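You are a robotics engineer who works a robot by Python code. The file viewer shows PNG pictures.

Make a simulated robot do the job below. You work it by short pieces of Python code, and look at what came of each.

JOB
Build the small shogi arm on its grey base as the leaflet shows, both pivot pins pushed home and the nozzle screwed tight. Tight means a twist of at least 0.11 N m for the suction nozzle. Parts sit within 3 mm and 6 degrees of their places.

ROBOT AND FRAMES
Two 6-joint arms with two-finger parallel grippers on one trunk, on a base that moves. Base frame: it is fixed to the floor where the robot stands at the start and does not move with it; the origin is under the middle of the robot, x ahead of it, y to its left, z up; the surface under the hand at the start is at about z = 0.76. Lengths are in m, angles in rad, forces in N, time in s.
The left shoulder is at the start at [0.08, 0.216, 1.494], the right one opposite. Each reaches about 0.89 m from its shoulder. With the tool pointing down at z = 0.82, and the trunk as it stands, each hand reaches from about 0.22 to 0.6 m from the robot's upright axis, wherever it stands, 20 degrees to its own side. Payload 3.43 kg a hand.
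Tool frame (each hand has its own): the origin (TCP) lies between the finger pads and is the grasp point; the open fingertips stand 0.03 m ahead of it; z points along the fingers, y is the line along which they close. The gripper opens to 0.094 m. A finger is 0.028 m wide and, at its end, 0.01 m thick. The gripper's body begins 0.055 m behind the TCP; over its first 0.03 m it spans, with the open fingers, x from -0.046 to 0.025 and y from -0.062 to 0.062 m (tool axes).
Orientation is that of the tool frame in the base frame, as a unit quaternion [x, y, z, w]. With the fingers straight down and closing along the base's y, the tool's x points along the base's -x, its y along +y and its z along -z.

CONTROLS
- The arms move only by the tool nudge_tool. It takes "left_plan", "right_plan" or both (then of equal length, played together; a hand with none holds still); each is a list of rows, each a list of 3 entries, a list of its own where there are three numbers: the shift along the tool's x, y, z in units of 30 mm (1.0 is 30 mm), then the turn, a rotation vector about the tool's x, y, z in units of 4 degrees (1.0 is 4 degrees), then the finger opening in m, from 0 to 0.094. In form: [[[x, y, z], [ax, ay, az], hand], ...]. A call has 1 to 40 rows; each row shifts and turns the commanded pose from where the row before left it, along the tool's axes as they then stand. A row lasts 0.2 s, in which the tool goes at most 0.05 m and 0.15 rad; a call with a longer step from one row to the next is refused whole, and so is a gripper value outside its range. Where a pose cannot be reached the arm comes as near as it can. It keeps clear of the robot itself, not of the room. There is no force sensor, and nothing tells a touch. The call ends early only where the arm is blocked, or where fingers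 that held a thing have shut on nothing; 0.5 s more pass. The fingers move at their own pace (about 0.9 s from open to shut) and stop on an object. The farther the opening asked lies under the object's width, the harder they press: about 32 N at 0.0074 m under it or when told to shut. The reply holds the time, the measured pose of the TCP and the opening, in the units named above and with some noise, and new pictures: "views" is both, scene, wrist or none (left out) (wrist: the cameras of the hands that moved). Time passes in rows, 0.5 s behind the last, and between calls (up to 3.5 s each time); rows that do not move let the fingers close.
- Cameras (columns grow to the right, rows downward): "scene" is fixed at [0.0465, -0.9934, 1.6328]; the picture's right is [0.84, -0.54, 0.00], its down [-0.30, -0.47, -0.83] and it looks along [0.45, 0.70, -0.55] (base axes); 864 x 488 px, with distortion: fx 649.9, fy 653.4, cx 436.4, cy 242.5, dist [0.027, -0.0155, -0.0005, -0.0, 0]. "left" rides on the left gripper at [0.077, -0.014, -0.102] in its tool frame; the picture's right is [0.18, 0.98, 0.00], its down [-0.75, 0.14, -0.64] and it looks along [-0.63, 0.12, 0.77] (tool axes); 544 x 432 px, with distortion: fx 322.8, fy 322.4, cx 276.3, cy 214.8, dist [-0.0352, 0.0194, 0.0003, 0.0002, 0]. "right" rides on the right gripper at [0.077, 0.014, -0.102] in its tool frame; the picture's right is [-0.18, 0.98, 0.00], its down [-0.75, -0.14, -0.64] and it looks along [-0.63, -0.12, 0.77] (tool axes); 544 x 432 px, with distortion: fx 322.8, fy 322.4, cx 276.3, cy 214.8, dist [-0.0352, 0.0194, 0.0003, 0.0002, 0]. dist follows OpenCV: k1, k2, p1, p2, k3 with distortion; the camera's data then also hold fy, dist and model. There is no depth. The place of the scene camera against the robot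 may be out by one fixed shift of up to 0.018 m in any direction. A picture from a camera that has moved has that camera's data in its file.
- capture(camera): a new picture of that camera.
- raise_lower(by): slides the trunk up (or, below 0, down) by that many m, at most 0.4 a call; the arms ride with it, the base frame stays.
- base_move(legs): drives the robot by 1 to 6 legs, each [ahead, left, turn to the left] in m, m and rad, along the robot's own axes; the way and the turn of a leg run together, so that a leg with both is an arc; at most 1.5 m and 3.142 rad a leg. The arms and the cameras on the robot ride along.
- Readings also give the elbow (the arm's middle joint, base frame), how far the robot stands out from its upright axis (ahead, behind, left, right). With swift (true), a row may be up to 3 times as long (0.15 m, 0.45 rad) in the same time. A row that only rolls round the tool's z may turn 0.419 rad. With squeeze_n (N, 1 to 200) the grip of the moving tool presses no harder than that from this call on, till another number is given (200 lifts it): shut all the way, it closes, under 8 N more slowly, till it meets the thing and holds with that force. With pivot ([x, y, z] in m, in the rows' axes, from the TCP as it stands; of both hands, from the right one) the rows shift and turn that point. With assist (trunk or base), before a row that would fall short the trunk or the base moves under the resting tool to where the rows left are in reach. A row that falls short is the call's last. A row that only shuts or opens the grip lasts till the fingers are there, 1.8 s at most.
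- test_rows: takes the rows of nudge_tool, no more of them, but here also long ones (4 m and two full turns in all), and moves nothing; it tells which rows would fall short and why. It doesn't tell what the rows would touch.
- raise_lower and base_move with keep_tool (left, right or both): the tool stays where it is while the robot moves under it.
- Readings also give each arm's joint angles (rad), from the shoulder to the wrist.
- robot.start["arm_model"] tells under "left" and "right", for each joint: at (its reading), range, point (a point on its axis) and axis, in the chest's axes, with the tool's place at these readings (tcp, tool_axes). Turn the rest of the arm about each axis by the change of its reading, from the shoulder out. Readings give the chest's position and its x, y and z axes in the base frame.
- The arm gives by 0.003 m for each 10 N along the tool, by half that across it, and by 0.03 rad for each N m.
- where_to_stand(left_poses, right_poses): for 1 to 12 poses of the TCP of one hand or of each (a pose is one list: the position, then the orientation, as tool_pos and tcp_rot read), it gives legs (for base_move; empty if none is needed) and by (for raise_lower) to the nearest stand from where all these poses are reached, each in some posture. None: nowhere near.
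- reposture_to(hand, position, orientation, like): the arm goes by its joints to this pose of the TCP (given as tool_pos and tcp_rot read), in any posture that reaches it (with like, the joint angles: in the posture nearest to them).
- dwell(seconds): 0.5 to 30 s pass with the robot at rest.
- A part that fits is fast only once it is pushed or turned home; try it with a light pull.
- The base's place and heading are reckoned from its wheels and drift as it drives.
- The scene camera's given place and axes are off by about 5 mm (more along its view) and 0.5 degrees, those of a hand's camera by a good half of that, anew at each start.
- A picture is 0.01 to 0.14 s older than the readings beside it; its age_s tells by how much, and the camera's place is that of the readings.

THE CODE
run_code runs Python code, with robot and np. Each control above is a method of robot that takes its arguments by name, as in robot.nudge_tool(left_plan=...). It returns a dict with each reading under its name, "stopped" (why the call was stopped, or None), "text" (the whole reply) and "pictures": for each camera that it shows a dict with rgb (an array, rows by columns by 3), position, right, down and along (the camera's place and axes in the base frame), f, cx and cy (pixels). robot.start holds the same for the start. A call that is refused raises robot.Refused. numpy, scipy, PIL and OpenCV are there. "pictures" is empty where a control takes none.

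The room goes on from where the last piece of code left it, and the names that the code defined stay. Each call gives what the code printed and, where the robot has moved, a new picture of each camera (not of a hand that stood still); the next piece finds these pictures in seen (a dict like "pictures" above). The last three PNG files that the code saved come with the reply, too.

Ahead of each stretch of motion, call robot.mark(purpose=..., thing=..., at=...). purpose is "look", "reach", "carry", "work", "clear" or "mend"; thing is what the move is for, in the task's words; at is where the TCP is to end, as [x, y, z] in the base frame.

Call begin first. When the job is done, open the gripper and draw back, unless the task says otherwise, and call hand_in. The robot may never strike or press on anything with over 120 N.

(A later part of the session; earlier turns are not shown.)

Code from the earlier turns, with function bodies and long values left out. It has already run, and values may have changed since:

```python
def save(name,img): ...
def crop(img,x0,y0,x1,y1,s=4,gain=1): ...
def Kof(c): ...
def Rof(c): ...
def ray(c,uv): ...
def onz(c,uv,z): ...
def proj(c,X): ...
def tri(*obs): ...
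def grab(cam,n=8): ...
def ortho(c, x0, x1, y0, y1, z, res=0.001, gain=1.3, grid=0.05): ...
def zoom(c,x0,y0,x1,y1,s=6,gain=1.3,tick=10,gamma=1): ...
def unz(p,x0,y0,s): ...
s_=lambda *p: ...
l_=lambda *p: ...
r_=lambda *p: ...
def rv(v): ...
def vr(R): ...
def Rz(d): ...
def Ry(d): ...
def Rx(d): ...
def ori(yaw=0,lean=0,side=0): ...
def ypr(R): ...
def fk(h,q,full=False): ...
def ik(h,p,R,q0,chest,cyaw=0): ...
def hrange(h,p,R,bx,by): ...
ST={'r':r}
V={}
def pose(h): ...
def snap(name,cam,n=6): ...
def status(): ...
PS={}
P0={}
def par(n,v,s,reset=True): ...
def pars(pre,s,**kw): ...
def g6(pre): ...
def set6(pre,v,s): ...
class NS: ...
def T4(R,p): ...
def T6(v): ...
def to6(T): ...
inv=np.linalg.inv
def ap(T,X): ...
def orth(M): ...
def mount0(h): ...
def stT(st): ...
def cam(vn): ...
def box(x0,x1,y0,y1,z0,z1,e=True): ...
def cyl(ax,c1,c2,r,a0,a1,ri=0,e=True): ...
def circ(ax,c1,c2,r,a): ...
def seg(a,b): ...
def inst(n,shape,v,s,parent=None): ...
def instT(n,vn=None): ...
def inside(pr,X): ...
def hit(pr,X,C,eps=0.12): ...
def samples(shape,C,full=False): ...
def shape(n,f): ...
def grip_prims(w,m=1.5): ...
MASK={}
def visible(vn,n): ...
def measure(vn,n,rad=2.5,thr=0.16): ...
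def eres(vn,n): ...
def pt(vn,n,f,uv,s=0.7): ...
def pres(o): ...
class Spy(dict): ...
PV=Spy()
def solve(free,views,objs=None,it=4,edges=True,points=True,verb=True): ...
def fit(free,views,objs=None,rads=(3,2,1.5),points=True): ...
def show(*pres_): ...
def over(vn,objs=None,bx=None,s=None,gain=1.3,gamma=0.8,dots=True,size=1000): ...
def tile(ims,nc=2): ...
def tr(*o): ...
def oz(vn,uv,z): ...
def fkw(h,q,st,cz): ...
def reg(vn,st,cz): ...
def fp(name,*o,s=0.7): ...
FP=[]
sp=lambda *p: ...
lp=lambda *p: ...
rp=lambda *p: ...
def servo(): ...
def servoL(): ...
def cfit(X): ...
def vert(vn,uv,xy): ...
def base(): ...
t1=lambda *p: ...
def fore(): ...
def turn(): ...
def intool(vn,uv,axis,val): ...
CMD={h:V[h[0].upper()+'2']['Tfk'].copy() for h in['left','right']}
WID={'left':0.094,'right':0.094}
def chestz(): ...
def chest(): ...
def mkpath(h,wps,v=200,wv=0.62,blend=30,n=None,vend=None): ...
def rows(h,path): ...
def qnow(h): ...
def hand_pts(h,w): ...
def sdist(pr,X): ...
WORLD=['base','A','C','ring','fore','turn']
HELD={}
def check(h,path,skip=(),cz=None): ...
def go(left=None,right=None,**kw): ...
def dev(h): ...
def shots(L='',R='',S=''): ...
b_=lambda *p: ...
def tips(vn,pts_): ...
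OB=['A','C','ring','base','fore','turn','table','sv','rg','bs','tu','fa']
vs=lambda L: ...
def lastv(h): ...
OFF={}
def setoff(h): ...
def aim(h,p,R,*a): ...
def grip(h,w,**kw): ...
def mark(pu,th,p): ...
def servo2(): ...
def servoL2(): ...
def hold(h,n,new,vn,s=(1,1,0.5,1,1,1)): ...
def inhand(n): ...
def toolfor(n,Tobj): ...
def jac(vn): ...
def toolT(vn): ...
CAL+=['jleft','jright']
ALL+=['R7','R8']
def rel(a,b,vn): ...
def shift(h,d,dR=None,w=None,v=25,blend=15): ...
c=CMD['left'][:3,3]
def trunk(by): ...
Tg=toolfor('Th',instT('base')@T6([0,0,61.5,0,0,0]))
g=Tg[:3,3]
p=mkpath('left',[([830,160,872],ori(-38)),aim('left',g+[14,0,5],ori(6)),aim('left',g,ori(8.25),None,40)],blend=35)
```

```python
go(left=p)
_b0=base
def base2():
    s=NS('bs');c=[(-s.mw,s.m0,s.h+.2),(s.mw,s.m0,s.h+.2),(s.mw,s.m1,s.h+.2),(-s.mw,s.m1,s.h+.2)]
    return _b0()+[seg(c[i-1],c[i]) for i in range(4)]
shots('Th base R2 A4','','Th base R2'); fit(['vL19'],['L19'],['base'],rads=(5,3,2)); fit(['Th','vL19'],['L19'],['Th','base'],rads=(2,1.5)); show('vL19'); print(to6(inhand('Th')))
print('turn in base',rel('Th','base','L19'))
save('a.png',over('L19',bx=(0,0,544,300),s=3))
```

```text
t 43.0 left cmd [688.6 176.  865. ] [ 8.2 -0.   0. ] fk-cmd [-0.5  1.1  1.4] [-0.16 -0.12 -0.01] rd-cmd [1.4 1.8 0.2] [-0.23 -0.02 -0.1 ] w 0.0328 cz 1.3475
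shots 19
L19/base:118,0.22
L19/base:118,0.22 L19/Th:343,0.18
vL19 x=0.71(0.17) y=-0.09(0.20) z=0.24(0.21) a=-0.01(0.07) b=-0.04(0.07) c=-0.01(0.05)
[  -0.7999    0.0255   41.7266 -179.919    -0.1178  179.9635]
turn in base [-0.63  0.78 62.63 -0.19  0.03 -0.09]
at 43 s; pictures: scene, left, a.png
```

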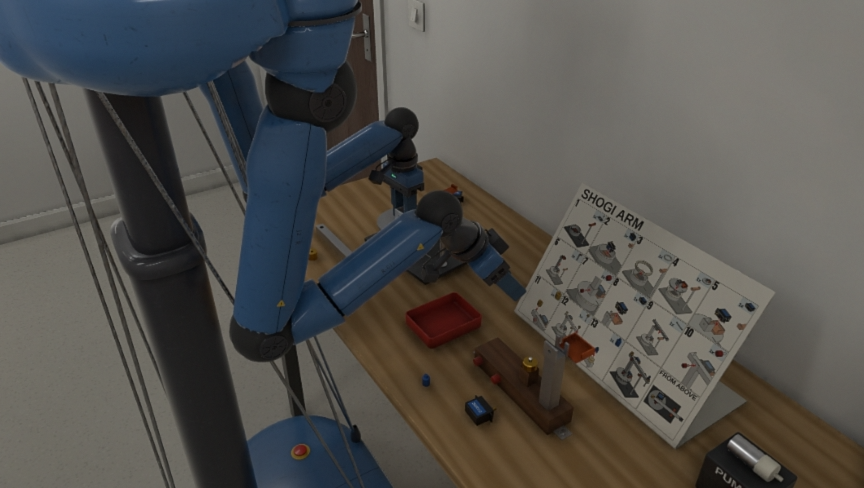

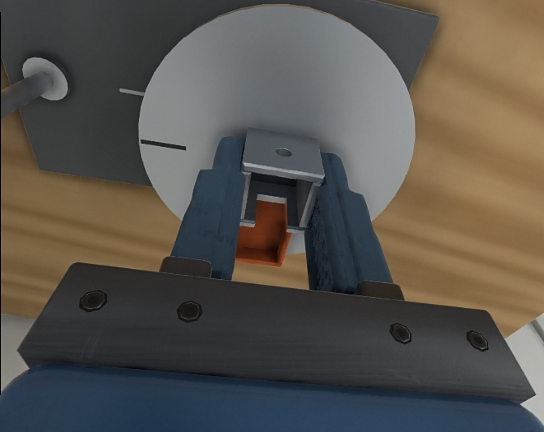

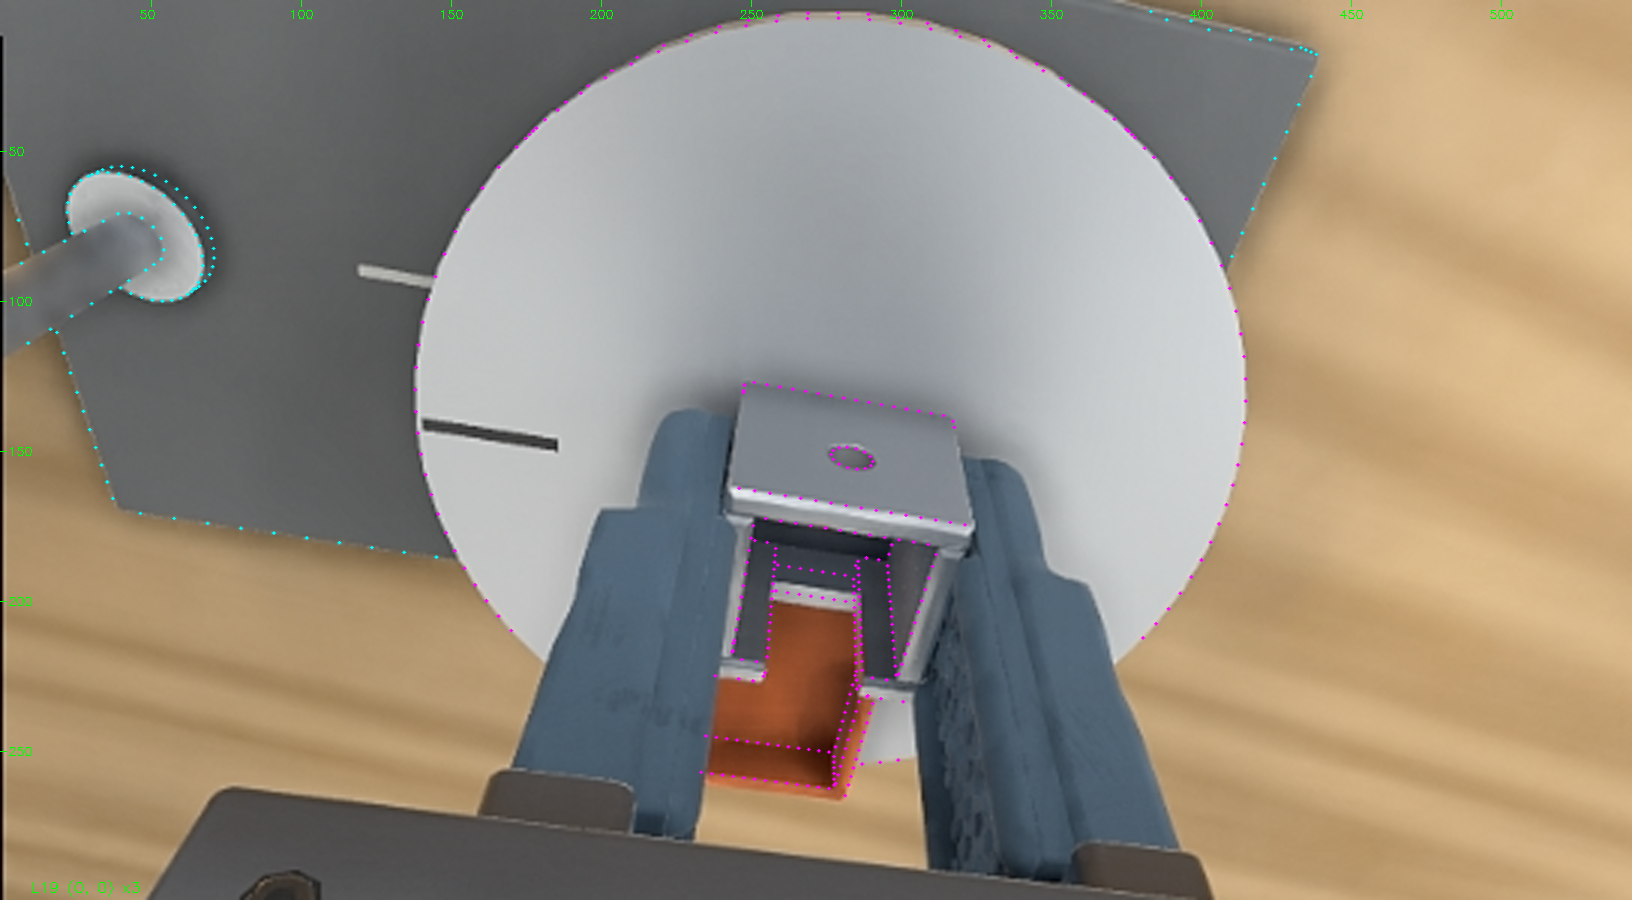

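```python
import time,io,contextlib
def quiet(f,*a,**k):
    with contextlib.redirect_stdout(io.StringIO()): return f(*a,**k)
_t0=turn; par('tu.sill',15.5,2)
def turn2():
    s=NS('tu'); return _t0()+[box(s.si,s.so,-s.sl,s.sl,s.h,s.sill)]
shape('turn',turn2); PS['tu.hr']=1
ALL+=['L9','L13','L14','L15','L16','L17','L19','S16']
for vn in['L13','L14','L15']: V[vn]['objs'].append('turn')
V['L9']['objs'].append('C'); MASK['S16']=[(490,150,545,228)]
t0=time.time(); OB+=['Ah','A2','A4','Rh','R2','Th']
quiet(fit,FP+OB+CAL+vs(ALL),ALL,rads=(2.5,2,1.5)); print(time.time()-t0)
show('base','bs','tu','sv','rg','A4','R2','C','table','fg','mleft','mright','jleft'); print(to6(inhand('Th')))
print('turn in base',rel('Th','base','L19'))
```

```text
7.039837598800659
base x=690.39(0.48) y=176.25(0.59) c=8.21(0.11)
bs hx=69.49(0.11) y0=-159.43(0.23) y1=75.33(0.17) h=11.22(0.14) R=53.91(0.08) H=39.35(0.15) lr=46.70(0.07) ri=43.80(0.06) lh=43.31(0.14) px=14.37(0.04) pix=10.39(0.06) py=-9.89(0.13) pl=24.20(0.14) pil=20.61(0.23) ph=34.48(0.17) pf=12.00(0.00) qx=0.19(0.17) qy=-134.87(0.21) fr=11.94(0.06) fh=15.53(0.23) qr=4.92(0.07) rz=200.00(0.44) rt=7.36(0.46) rx=34.46(0.45) ry=7.73(0.30) re=2.79(0.64) rh=5.84(0.45) m0=-70.00(0.00) m1=-97.00(0.00)
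tu R=65.94(0.13) h=5.82(0.12) so=16.19(0.05) si=12.36(0.05) sh=36.71(0.16) sl=7.22(0.06) px0=16.62(0.19) px1=56.25(0.22) pxi=53.36(0.22) pxw=28.00(0.35) py=-9.95(0.13) pl=23.22(0.11) pil=20.51(0.11) pf=13.39(0.25) ph=22.53(0.21) hz=23.95(0.23) hr=3.32(0.10) sill=16.46(0.20)
sv T=19.79(0.06) L=39.74(0.12) H=34.65(0.12) t0=25.74(0.13) t1=27.76(0.13) TL=53.42(0.14) sy=10.06(0.08) br=5.97(0.05) bh=3.11(0.14) sr=2.98(0.04) sh=9.73(0.17) ly=16.08(0.13) l0=3.40(0.14) l1=21.46(0.16) TW=17.55(0.11)
rg ro=55.86(0.08) ri=47.26(0.07) h=11.98(0.08)
A4 x=0.09(0.10) y=-10.16(0.16) z=11.74(0.24) a=-0.04(0.20) b=0.22(0.16) c=0.40(0.15)
R2 x=0.59(0.09) y=0.51(0.12) z=39.49(0.24) a=0.02(0.17) b=-0.11(0.17)
C x=922.33(0.68) y=307.18(0.94) c=47.59(0.21)
table z=762.74(0.77)
fg x=13.76(0.11) z=27.15(0.67) dy=0.67(0.13)
mleft x=-0.34(0.25) y=-2.42(0.46) z=-1.37(0.57) a=0.04(0.07) b=-0.01(0.09) c=-0.04(0.10)
mright x=-0.81(0.28) y=-3.14(0.46) z=-3.97(0.54) a=-0.14(0.07) b=-0.10(0.10) c=-0.03(0.10)
jleft q1=-0.03(0.09) q2=0.02(0.07) q4=-0.02(0.10) q5=0.01(0.06) q6=-0.00(0.10) q7=0.00(0.12) k2=-0.12(0.06)
[  -0.8035    0.0973   42.2643 -179.9337   -0.2066  179.9906]
turn in base [-0.64  1.08 62.2  -0.26  0.06 -0.  ]
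at 43 s; pictures: none, as the robot has not moved
```

```python
Bm=instT('base')[:3,:3]; c=CMD['left'][:3,3]
p=mkpath('left',[(c+Bm@[0.7,-1.2,-4],Rx(0.2)@CMD['left'][:3,:3]),(c+Bm@[0.7,-1.2,-12],)],v=16,blend=15)
mark('carry','turntable',p); go(left=p)
shots('Th base R2 A4','',''); fit(['vL20'],['L20'],['base'],rads=(5,3,2)); fit(['Th','vL20'],['L20'],['Th','base'],rads=(2,1.5)); show('vL20'); print(to6(inhand('Th')))
print('turn in base',rel('Th','base','L20'))
```

```text
t 44.2 left cmd [689.5 174.9 853. ] [8.3 0.  0.2] fk-cmd [0.6 0.5 5. ] [-0.11 -0.32 -0.13] rd-cmd [0.4 1.  3. ] [-0.07 -0.22  0.01] w 0.0328 cz 1.3475
shots 20
L20/base:114,0.27
L20/base:114,0.26 L20/Th:340,0.13
vL20 x=-0.83(0.16) y=0.69(0.20) z=0.38(0.21) a=0.05(0.07) b=0.03(0.07) c=-0.05(0.05)
[  -0.8145    0.1013   42.2524 -179.9311   -0.2335  179.9766]
turn in base [ 0.29 -0.09 53.66  0.01 -0.1  -0.19]
at 44 s; pictures: scene, left
```

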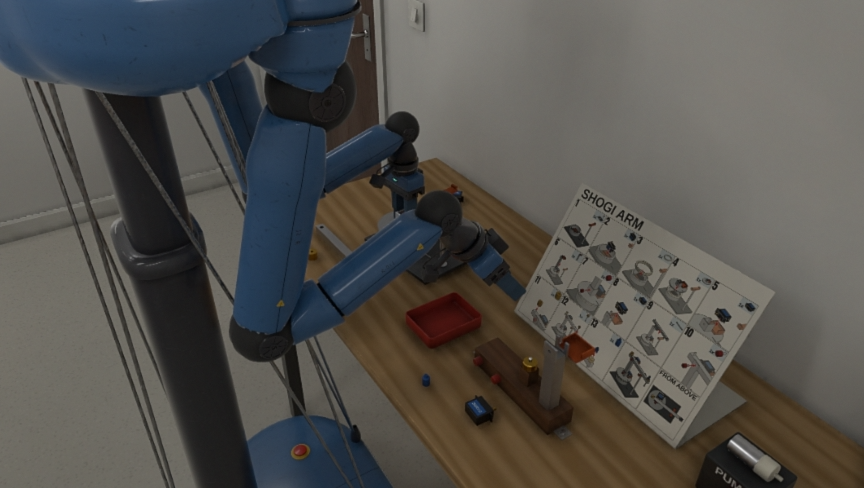

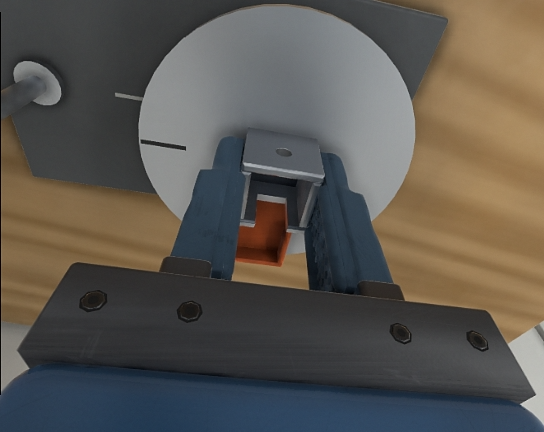

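```python
def look(h,held,fixed,extra='',rads=(5,3,2),S=''):
    o=' '.join([held,fixed,extra]); L,R,Sv=shots(o if h=='left' else '',o if h=='right' else '',S); vn=L if h=='left' else R
    for k in 'xyz': PS['v'+vn+'.'+k]=0.8
    quiet(fit,['v'+vn],[vn],fixed.split(),rads=rads)
    if held: quiet(fit,[held],[vn],[held],rads=(4,2.5))
    fit([held,'v'+vn],[vn],held.split()+fixed.split(),rads=(2,1.5)); show('v'+vn)
    print('tool',toolT(vn)[:3,3].round(1),'true-cmd',(toolT(vn)-CMD[h])[:3,3].round(1))
    if held: print('in hand',to6(inhand(held)).round(2),' rel',fixed.split()[0],rel(held,fixed.split()[0],vn))
    return vn
p=shift('left',[0,0,-5],v=10); mark('work','turntable',p); go(left=p)
vn=look('left','Th','base','R2 A4')
```

```text
t 45.1 left cmd [689.5 174.9 848. ] [8.3 0.  0.2] fk-cmd [0.6 1.9 8.4] [-0.1  -0.2  -0.02] rd-cmd [-0.2  1.8  8.7] [-0.18 -0.23  0.01] w 0.0328 cz 1.3475
shots 21
L21/base:113,0.23 L21/Th:343,0.13
vL21 x=-1.06(0.16) y=-0.02(0.20) z=1.09(0.20) a=0.01(0.07) b=0.01(0.07) c=-0.10(0.04)
tool [689.5 176.6 857.8] true-cmd [0.  1.6 9.8]
in hand [  -0.8     0.1    42.24 -179.92   -0.27  179.97]  rel base [ 0.17  0.61 52.82 -0.01  0.02 -0.13]
at 45 s; pictures: scene
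```

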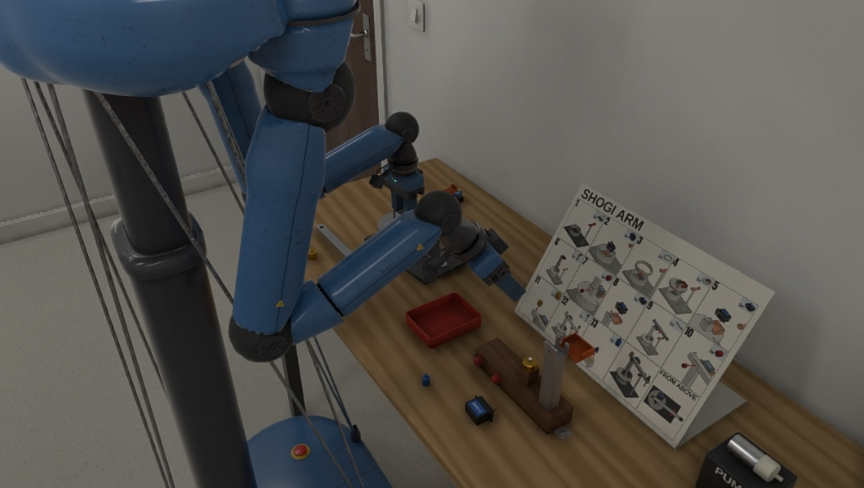

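```python
p=shift('left',[0,0,10.5],v=14); mark('work','turntable',p); go(left=p)
vn=look('left','Th','base','R2 A4')
```

```text
t 46.3 left cmd [689.5 174.9 858.5] [8.3 0.  0.2] fk-cmd [-1.1  1.3 -0.4] [-0.12 -0.37 -0.02] rd-cmd [-0.2  1.8 -1.8] [-0.18 -0.23  0.01] w 0.0328 cz 1.3475
shots 22
L22/base:115,0.20 L22/Th:343,0.13
vL22 x=-0.07(0.16) y=0.65(0.20) z=-0.34(0.20) a=0.03(0.07) b=0.00(0.07) c=-0.00(0.04)
tool [688.8 176.7 858. ] true-cmd [-0.7  1.7 -0.5]
in hand [  -0.81    0.1    42.23 -179.93   -0.25  179.96]  rel base [-0.38  0.8  53.07 -0.03 -0.17 -0.04]
at 46 s; pictures: scene
```

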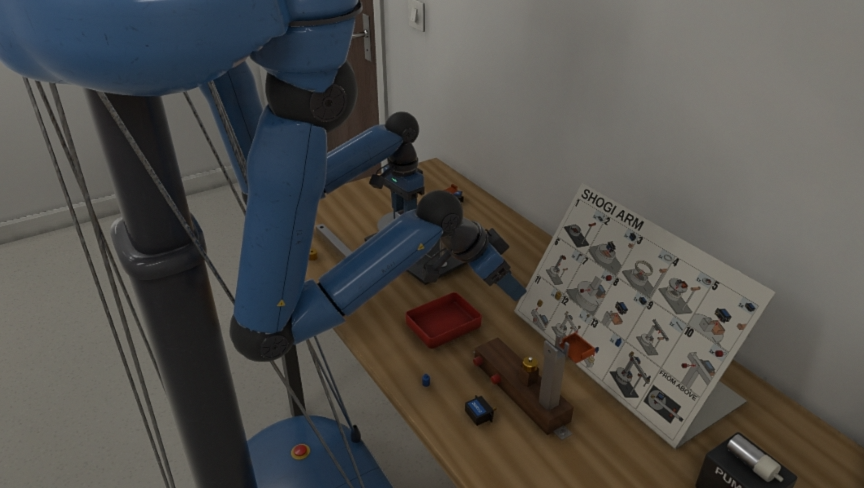

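```python
c=CMD['left'][:3,3].copy(); T=CMD['left'].copy(); T[2,3]-=1.5
mark('clear','turntable',c+Bm@[45,0,30])
Tt=rel('Th','base','L22'); HELD.pop('left'); inst('T2','turn',Tt,[2,2,3,2,2,5],'base'); WORLD.append('T2')
WID['left']=0.056
p=[(T,0.056)]*3+mkpath('left',[(c+Bm@[2,0,14],),(c+Bm@[45,0,30],)],v=80,blend=25); check('left',p); go(left=p)
vn=look('left','','base','T2 R2 A4',S='base T2 R2'); fit(['T2','v'+vn],[vn],['T2','base'],rads=(3,2,1.5)); show('T2')
save('a.png',tile([over(vn,bx=(120,0,440,230),s=3),over(vn,bx=(240,0,340,110),s=7,dots=False,gain=1.6)]))
```

```text
left 9 rows; joint margin 0.01 at (row,j) (8, 6) dq 0.04 q [-0.06  0.16  0.    1.84 -0.   -2.    0.2 ] near: {('fing', 'base'): (20.9, 0), ('fing', 'A4'): (17.7, 0), ('fing', 'R2'): (13.6, 2), ('fing', 'T2'): (3.2, 0)}
t 48.5 left cmd [734.  181.4 888.5] [8.3 0.  0.2] fk-cmd [0.1 1.1 1. ] [-0.21 -0.25  0.06] rd-cmd [1.  1.1 0.1] [-0.18 -0.23  0.01] w 0.0554 cz 1.3475
shots 23
L23/base:38,0.25
vL23 x=-0.28(0.30) y=0.14(0.36) z=-0.15(0.45) a=0.01(0.08) b=0.01(0.08) c=-0.00(0.07)
tool [734.2 182.4 889.6] true-cmd [0.1 1.  1.1]
L23/base:38,0.24 L23/T2:469,0.19
T2 x=-0.27(0.26) y=0.38(0.33) z=52.46(0.48) a=-0.14(0.13) b=0.11(0.15) c=0.03(0.12)
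at 49 s; pictures: scene, left, a.png
```

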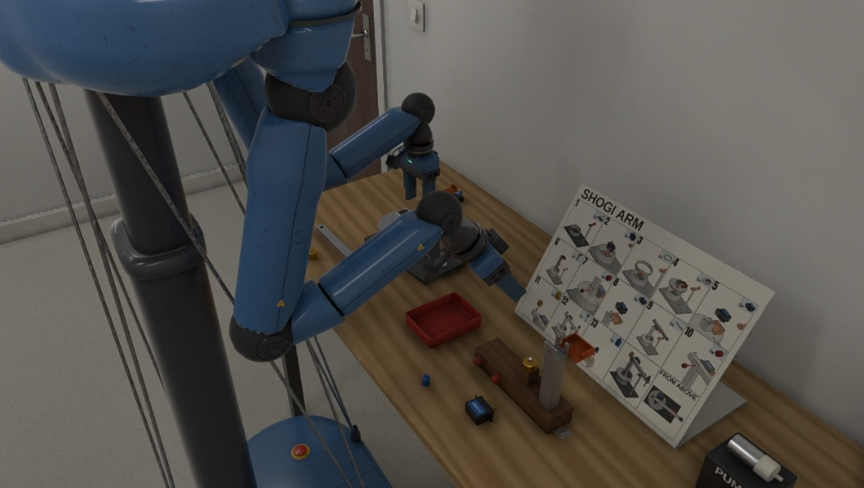

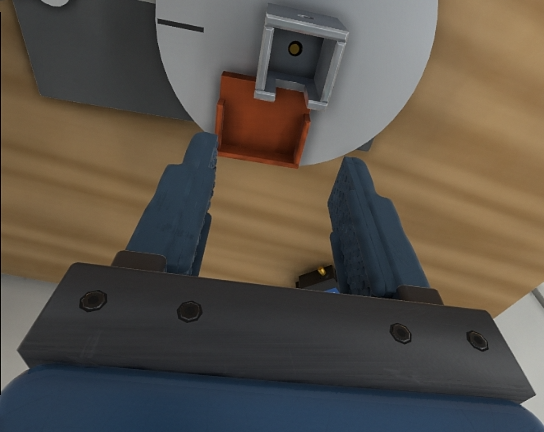

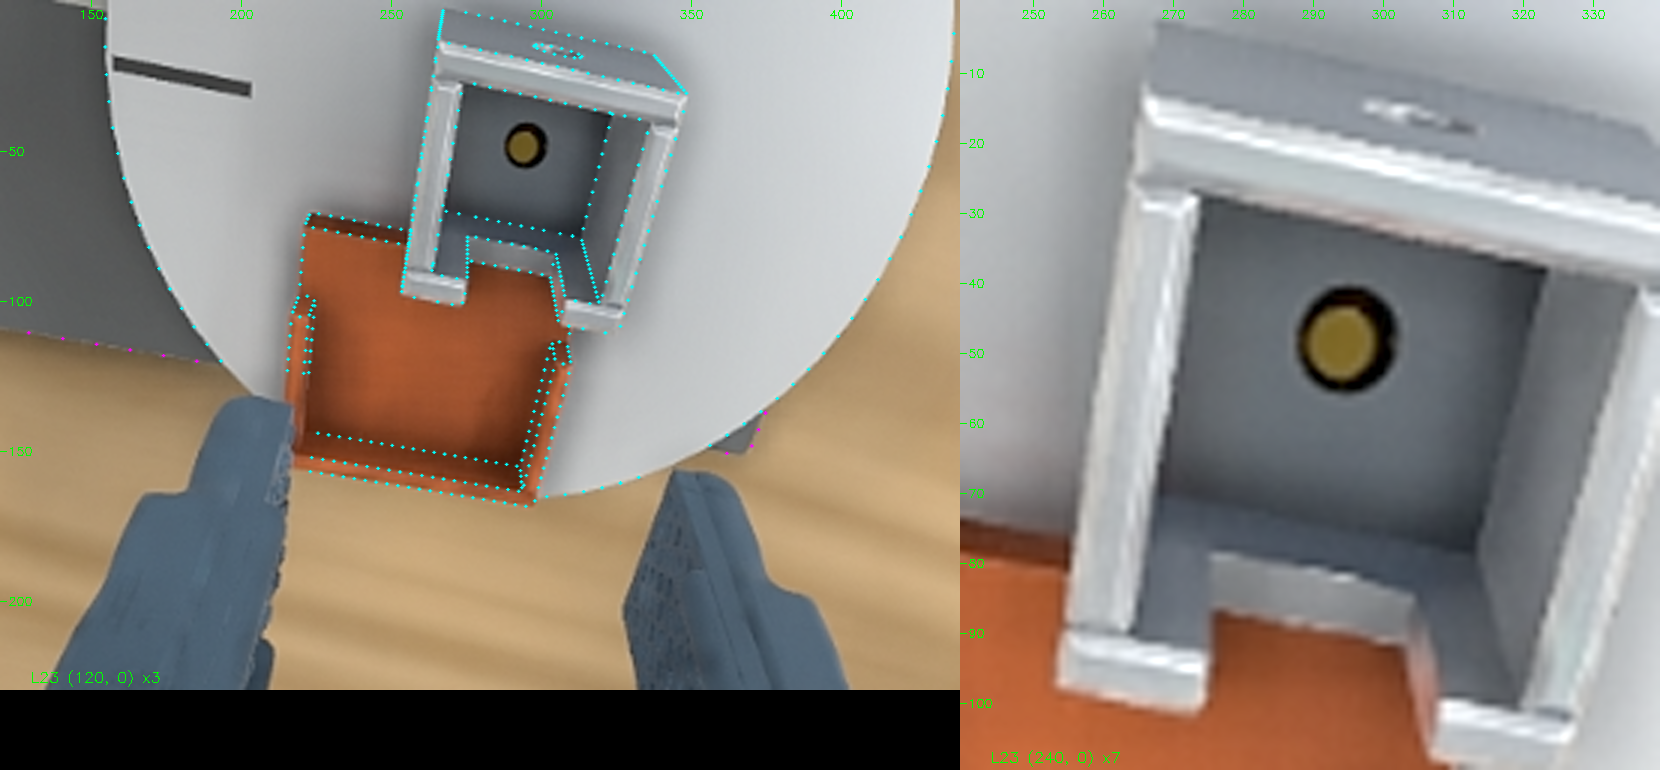

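```python
ALL+=['L23']; OB+=['T2']; PV['tu.pxw']=P0['tu.pxw']=31
setoff('left'); g=ap(instT('C'),[-10,0,34.3]); yw=PV['C.c']
p=mkpath('left',[([790,205,885],ori(20),0.062),aim('left',g+[0,0,28],ori(yw),0.064)],blend=35); check('left',p)
p2=mkpath('left',[([790,205,885],ori(20),0.062),aim('left',g+[0,0,28],ori(yw),0.064),aim('left',g-[0,0,1],ori(yw))],blend=35); check('left',p2)
t=robot.test_rows(left_plan=rows('left',p2))['text']; print(t)
if t.startswith('every'):
    mark('reach','shoulder servo',g); go(left=p)
    vn=look('left','','C',rads=(6,4,2)); save('a.png',over(vn,size=900))
```

```text
left 8 rows; joint margin 0.02 at (row,j) (0, 6) dq 0.24 q [ 0.16  0.76  0.    0.66 -0.   -1.43  0.67] near: {('fing', 'T2'): (20.1, 0), ('fing', 'C'): (13.6, 7), ('body', 'wall'): (22.2, 7)}
left 9 rows; joint margin 0.02 at (row,j) (0, 6) dq 0.27 q [ 0.16  0.85  0.    0.39 -0.   -1.25  0.67] near: {('fing', 'T2'): (20.1, 0), ('fing', 'C'): (4.8, 8), ('fing', 'table'): (3.2, 8), ('body', 'wall'): (22.2, 8)}
every row is in reach
t 50.6 left cmd [915.5 298.7 823.9] [47.6 -0.   0.3] fk-cmd [-0.7  1.5  2.8] [-0.1   0.14  0.02] rd-cmd [ 0.5 -1.   2. ] [-0.14  0.15  0.08] w 0.0648 cz 1.3475
shots 24
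L24/C:246,0.32
vL24 x=0.33(0.11) y=-1.05(0.16) z=0.80(0.32) a=-0.00(0.08) b=-0.01(0.08) c=0.00(0.07)
tool [914.7 298.8 827. ] true-cmd [-0.8  0.   3.1]
at 51 s; pictures: scene, left, a.png
```

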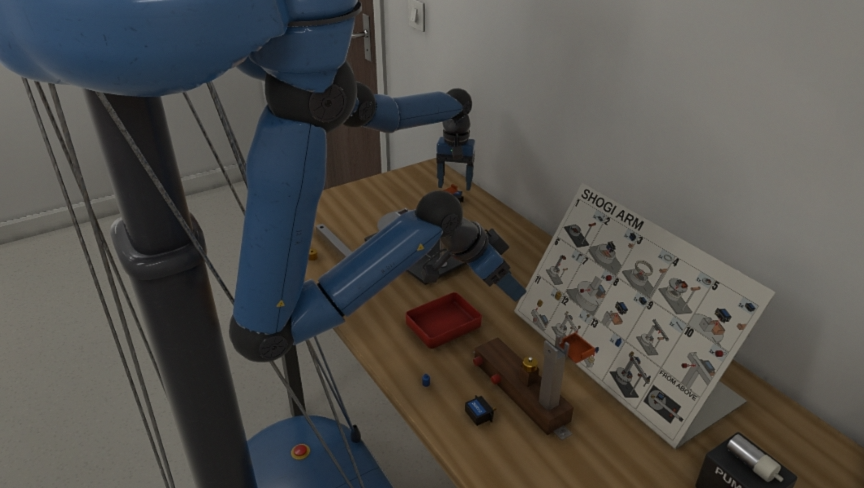

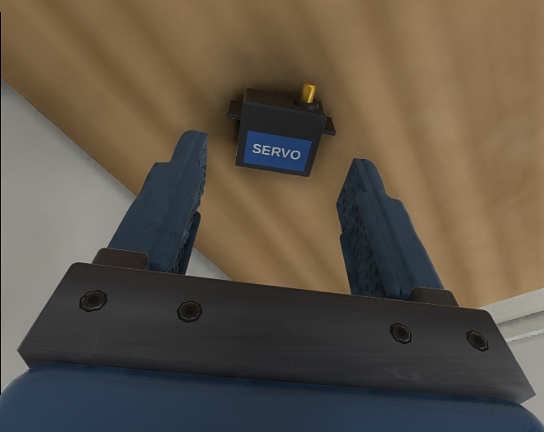

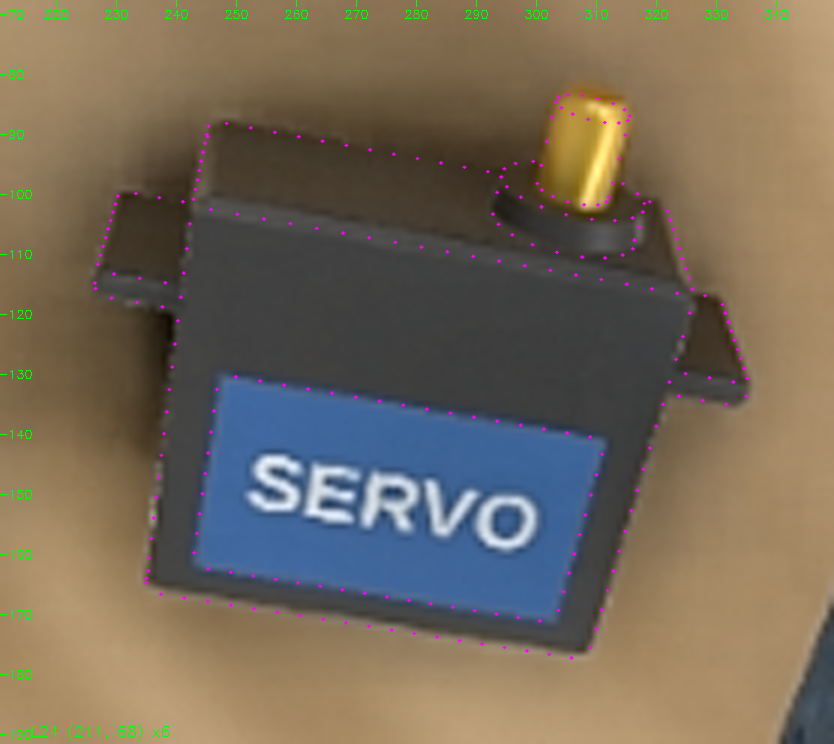

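```python
ALL+=['L24']; quiet(fit,FP+OB+CAL+vs(ALL),ALL,rads=(2,1.5)); show('sv','C','tu','T2','table','fg')
setoff('left'); g=ap(instT('C'),[-10,0,34.3]); yw=PV['C.c']
p=mkpath('left',[aim('left',g,ori(yw),0.052)],v=60,blend=25); check('left',p)
t=robot.test_rows(left_plan=rows('left',p))['text']; print(t)
if t.startswith('every'):
    go(left=p); vn=look('left','','C'); print(to6(inv(instT('C'))@toolT(vn)))
```

```text
sv T=19.80(0.06) L=39.78(0.11) H=34.52(0.12) t0=25.65(0.13) t1=27.63(0.12) TL=53.43(0.13) sy=10.02(0.07) br=5.97(0.05) bh=2.98(0.11) sr=2.98(0.04) sh=9.60(0.14) ly=16.05(0.10) l0=3.27(0.12) l1=21.31(0.13) TW=17.55(0.11)
C x=922.23(0.64) y=307.33(0.92) c=47.57(0.17)
tu R=65.96(0.12) h=5.82(0.12) so=16.24(0.04) si=12.36(0.04) sh=36.70(0.16) sl=7.22(0.05) px0=16.59(0.13) px1=56.11(0.18) pxi=53.25(0.18) pxw=29.75(0.32) py=-10.03(0.08) pl=23.29(0.08) pil=20.53(0.08) pf=13.49(0.23) ph=22.64(0.20) hz=23.98(0.23) hr=3.32(0.10) sill=16.41(0.19)
T2 x=-0.28(0.30) y=0.44(0.38) z=52.41(0.58) a=-0.09(0.15) b=0.02(0.18) c=0.07(0.15)
table z=762.68(0.77)
fg x=13.78(0.11) z=27.37(0.66) dy=0.71(0.13)
left 4 rows; joint margin 0.35 at (row,j) (3, 4) dq 0.11 q [ 0.17  0.85  0.    0.39 -0.   -1.24  0.67] near: {('fing', 'table'): (2.3, 3), ('fing', 'C'): (1.8, 2), ('body', 'wall'): (22.2, 3)}
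every row is in reach
t 51.9 left cmd [916.2 299.6 793.9] [47.6  0.2 -0.1] fk-cmd [-0.4  0.4  1.5] [-0.2   0.15  0.08] rd-cmd [-0.5 -0.2  0.8] [-0.15  0.29 -0.03] w 0.0514 cz 1.3475
shots 25
L25/C:242,0.33
vL25 x=-0.12(0.08) y=-0.72(0.13) z=0.65(0.23) a=0.01(0.08) b=-0.01(0.08) c=-0.00(0.07)
tool [915.4 298.9 795.7] true-cmd [-0.8 -0.7  1.8]
[-10.8391  -0.6692  33.0072 179.9397  -0.0664 179.9506]
at 52 s; pictures: scene, left
```

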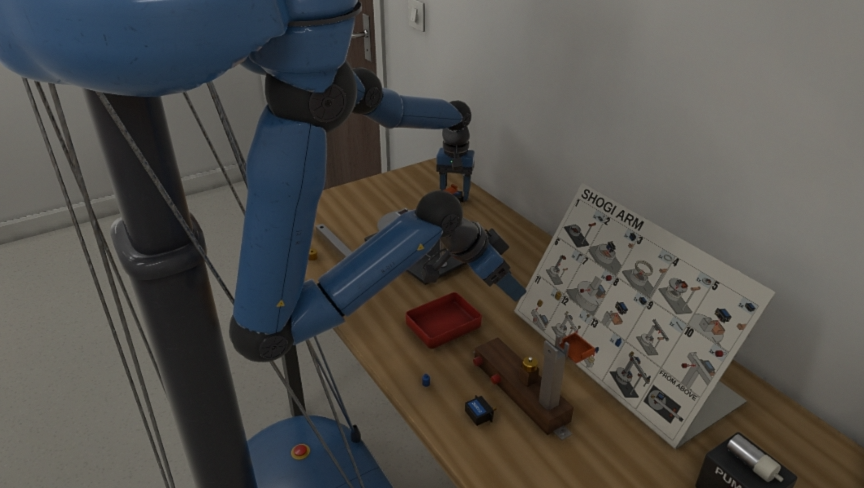

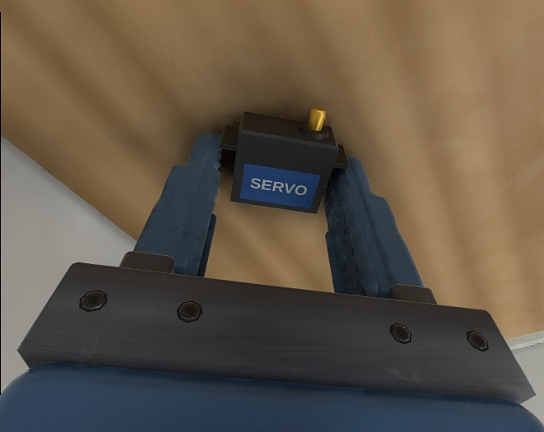

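```python
T=CMD['left'].copy();T[:3,3]+=instT('C')[:3,:3]@[1,0.6,1.3]
go(left=[(T,0.046),(T,0.0)],squeeze_n=12)
L,_,_=shots('Ch','',''); hold('left','C','Ch',L,(1.5,1.5,0.7,2,2,2)); fit(['Ch'],[L],rads=(5,3,2,1.5)); print(to6(inhand('Ch')))
p=shift('left',[-5,-3,14],v=50); mark('carry','shoulder servo',[735,172,877]); go(left=p)
L,_,_=shots('Ch','',''); fit(['Ch'],[L],rads=(5,3,2,1.5)); print(to6(inhand('Ch')))
```

```text
t 53.8 left cmd [916.4 300.7 795.2] [47.6  0.2 -0.1] fk-cmd [-1.  -0.4  0.8] [-0.02 -0.29  0.04] rd-cmd [ 0.6 -1.1  0.2] [ 0.03 -0.39  0.08] w 0.0395 cz 1.3475
shots 26
L26/Ch:221,0.31
[  -9.4375    0.0574   33.9471 -179.7293   -1.5288 -179.8583]
t 54.9 left cmd [911.4 297.7 809.2] [47.6  0.2 -0.1] fk-cmd [-2.1  0.3  0.4] [-0.21 -0.15  0.02] rd-cmd [-0.6  1.1  1.4] [-0.28 -0.27  0.08] w 0.0395 cz 1.3475
shots 27
L27/Ch:220,0.31
[  -9.4527   -0.0112   33.9424 -179.5937   -1.4706 -179.9652]
at 55 s; pictures: scene, left
```

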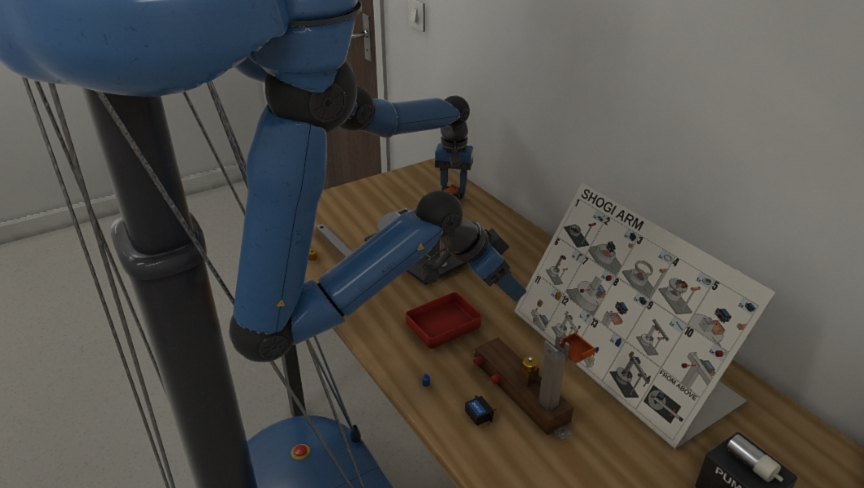

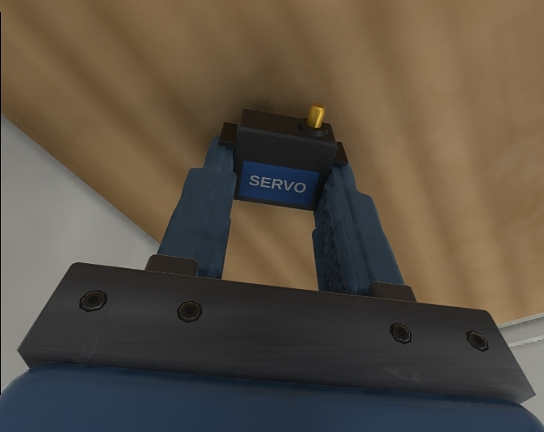

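```python
PS['Ch.a']=PS['Ch.b']=0.15; fit(['Ch'],[L],rads=(2,1.5)); print(to6(inhand('Ch')))
OFF['left']=(np.array([0,-1.0,-1.2]),Rx(0.2))
Tg=toolfor('Ch',instT('T2')@T6([64,-10,26.5,0,0,0])); g=Tg[:3,3]; print(g,ypr(Tg[:3,:3]))
p=mkpath('left',[([890,280,860],),aim('left',g+[45,14,6],Tg[:3,:3]),aim('left',g,Tg[:3,:3],None,70)],blend=35); check('left',p)
mark('carry','shoulder servo',p); go(left=p)
vn=look('left','Ch','T2 base','R2'); save('a.png',over(vn,bx=(180,0,400,230),size=1100))
```

```text
L27/Ch:215,0.31
[  -9.7615    0.1699   33.6427  179.7663   -0.3912 -179.9326]
[744.8972 174.7334 875.161 ] [ 8.2357  0.3698 -0.3243]
left 13 rows; joint margin 0.07 at (row,j) (12, 6) dq 0.21 q [-0.07  0.17  0.    1.78  0.   -1.94  0.22] near: {('fing', 'table'): (26.7, 0), ('load', 'table'): (23.7, 0), ('load', 'T2'): (3.2, 12), ('fing', 'T2'): (6.1, 12), ('load', 'R2'): (26.8, 12), ('fing', 'R2'): (29.6, 12)}
t 58.0 left cmd [744.9 173.7 874. ] [ 8.2  0.4 -0.1] fk-cmd [-1.6  1.6  2. ] [-0.1   0.23 -0.05] rd-cmd [0.  2.8 0.9] [-0.37  0.15 -0.21] w 0.0395 cz 1.3475
shots 28
L28/T2:317,0.13 L28/base:27,0.17 L28/Ch:216,0.29
vL28 x=0.65(0.06) y=-0.05(0.07) z=0.46(0.14) a=-0.05(0.05) b=-0.01(0.06) c=-0.01(0.06)
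tool [744.2 175.  876.6] true-cmd [-0.7  1.3  2.6]
in hand [  -9.63    0.07   33.38  179.76   -0.4  -180.  ]  rel T2 [63.07 -9.65 28.13  0.09  0.21 -0.15]
at 58 s; pictures: scene, left, a.png
```

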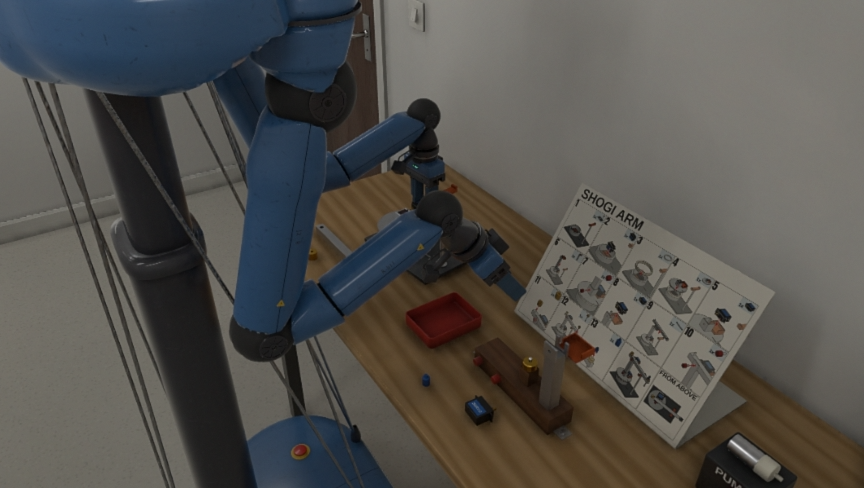

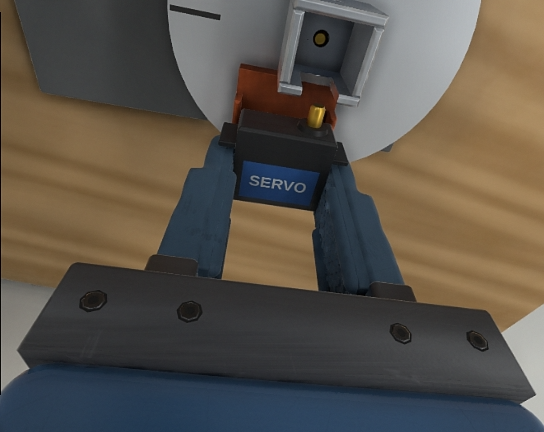

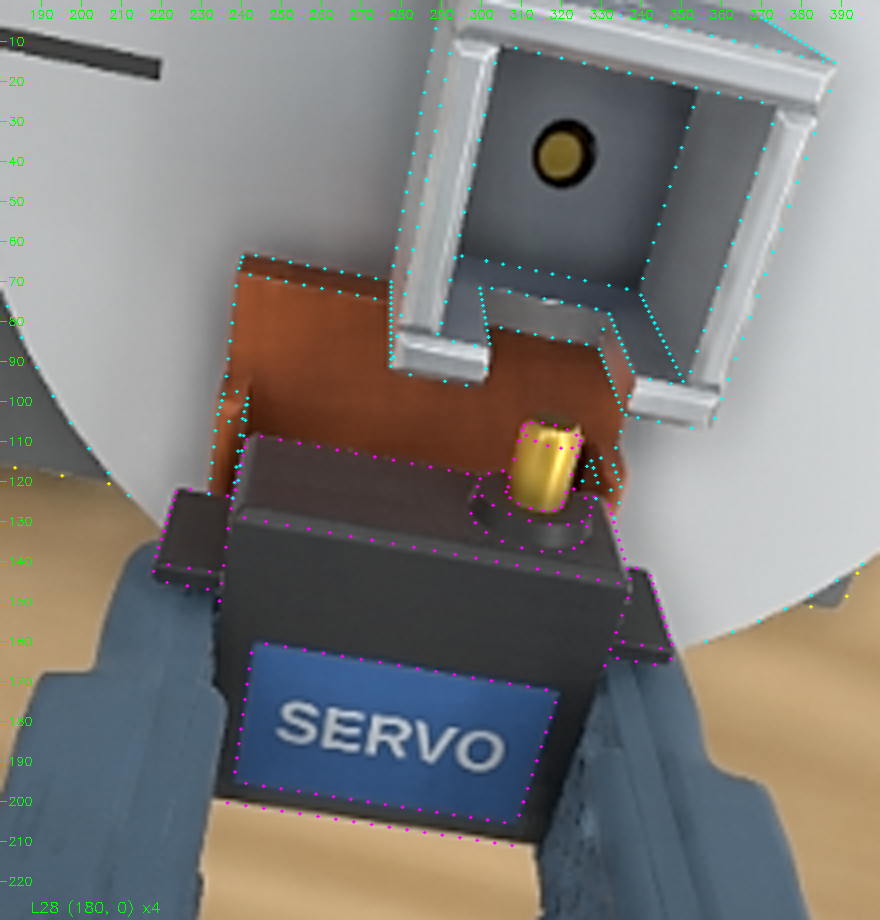

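```python
Tm=instT('T2')[:3,:3]; c=CMD['left'][:3,3]; r0=rel('Ch','T2',vn)[:3]
p=mkpath('left',[(c+Tm@([52.5,-10.1,26]-r0),),(c+Tm@([52.5,-10.1,17.7]-r0),None,None,14)],v=25,blend=15); check('left',p)
mark('carry','shoulder servo',p); go(left=p)
vn=look('left','Ch','T2 base','R2'); save('a.png',over(vn,bx=(180,0,400,230),size=1100))
```

```text
left 6 rows; joint margin 0.07 at (row,j) (1, 6) dq 0.01 q [-0.08  0.14  0.    1.79  0.   -1.92  0.23] near: {('fing', 'R2'): (19.3, 5), ('fing', 'T2'): (-1.4, 5), ('load', 'R2'): (16.4, 5), ('load', 'T2'): (-0.9, 5), ('load', 'A4'): (19.7, 5), ('load', 'base'): (24.6, 5), ('fing', 'base'): (27.5, 5)}
t 59.4 left cmd [734.5 171.7 863.5] [ 8.2  0.4 -0.1] fk-cmd [-0.6  0.8  3.2] [-0.03  0.4   0.03] rd-cmd [-0.4  1.1  2.3] [-0.05  0.4  -0.09] w 0.0395 cz 1.3475
shots 29
L29/T2:321,0.15 L29/base:54,0.20 L29/Ch:201,0.26
vL29 x=-0.42(0.05) y=0.27(0.06) z=0.40(0.12) a=-0.01(0.04) b=-0.03(0.06) c=0.04(0.05)
tool [733.7 172.6 867.3] true-cmd [-0.8  0.9  3.8]
in hand [  -9.73    0.19   33.47  179.76   -0.39 -179.72]  rel T2 [ 52.44 -10.3   18.78   0.22   0.34   0.27]
at 59 s; pictures: scene, left, a.png
```

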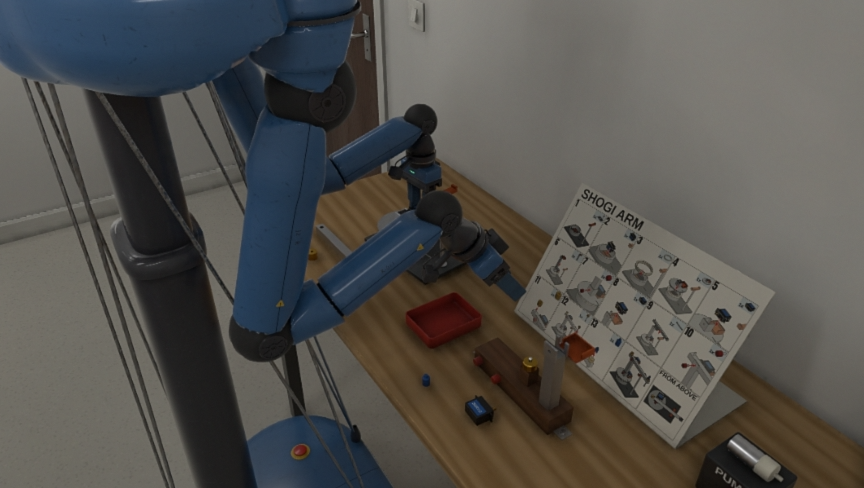

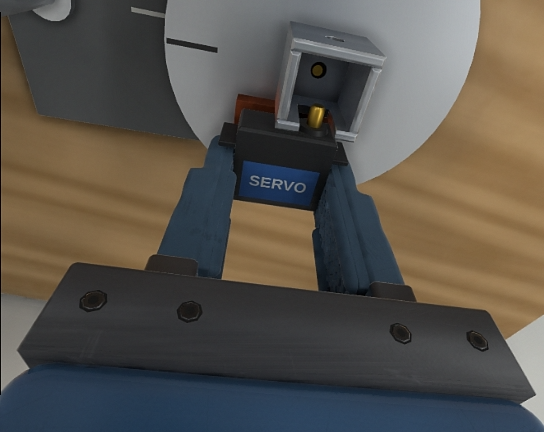

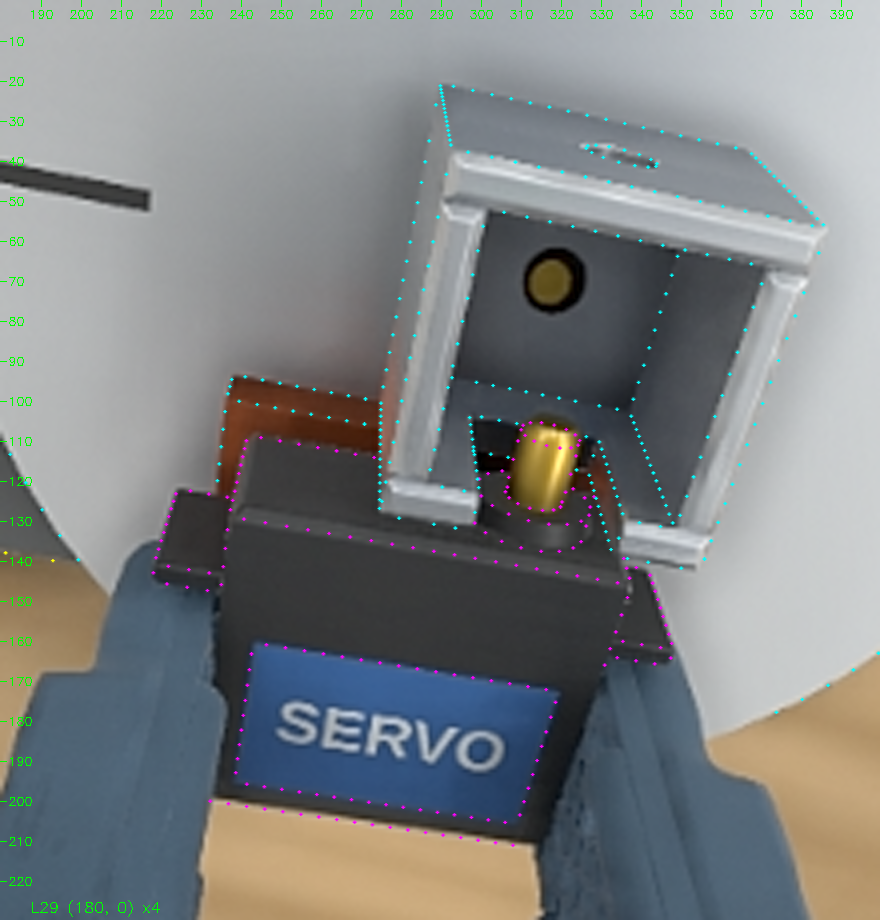

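```python
T=CMD['left'].copy();T[2,3]+=0.8; WID['left']=0.048
p=[(T,0.048)]*3+shift('left',[0,0,14.5],v=45)
mark('clear','shoulder servo',p); go(left=p); HELD.pop('left')
inst('C2','servoL',[52.6,-10.1,13.7,0,0,0],[1,0.7,3,2,2,1.5],'T2'); WORLD.append('C2')
vn=look('left','','T2 base','R2 C2'); fit(['C2','v'+vn],[vn],['C2','T2','base'],rads=(4,3,2,1.5)); show('C2'); save('a.png',over(vn,bx=(180,0,400,230),size=1100))
```

```text
t 61.5 left cmd [734.5 171.7 878. ] [ 8.2  0.4 -0.1] fk-cmd [-1.   1.1  1.3] [-0.23 -0.1  -0.04] rd-cmd [0.4 1.1 1.4] [-0.24 -0.07 -0.09] w 0.0485 cz 1.3475
shots 30
L30/T2:358,0.16 L30/base:52,0.15
vL30 x=0.57(0.06) y=-0.08(0.06) z=0.22(0.13) a=-0.03(0.05) b=-0.01(0.06) c=0.05(0.04)
tool [734.3 172.5 879.8] true-cmd [-0.2  0.8  1.7]
L30/T2:348,0.15 L30/base:52,0.17 L30/C2:220,0.26
C2 x=52.04(0.22) y=-10.14(0.25) z=13.56(0.34) a=0.33(0.60) b=0.85(0.46) c=0.53(0.28)
at 62 s; pictures: scene, left, a.png
```

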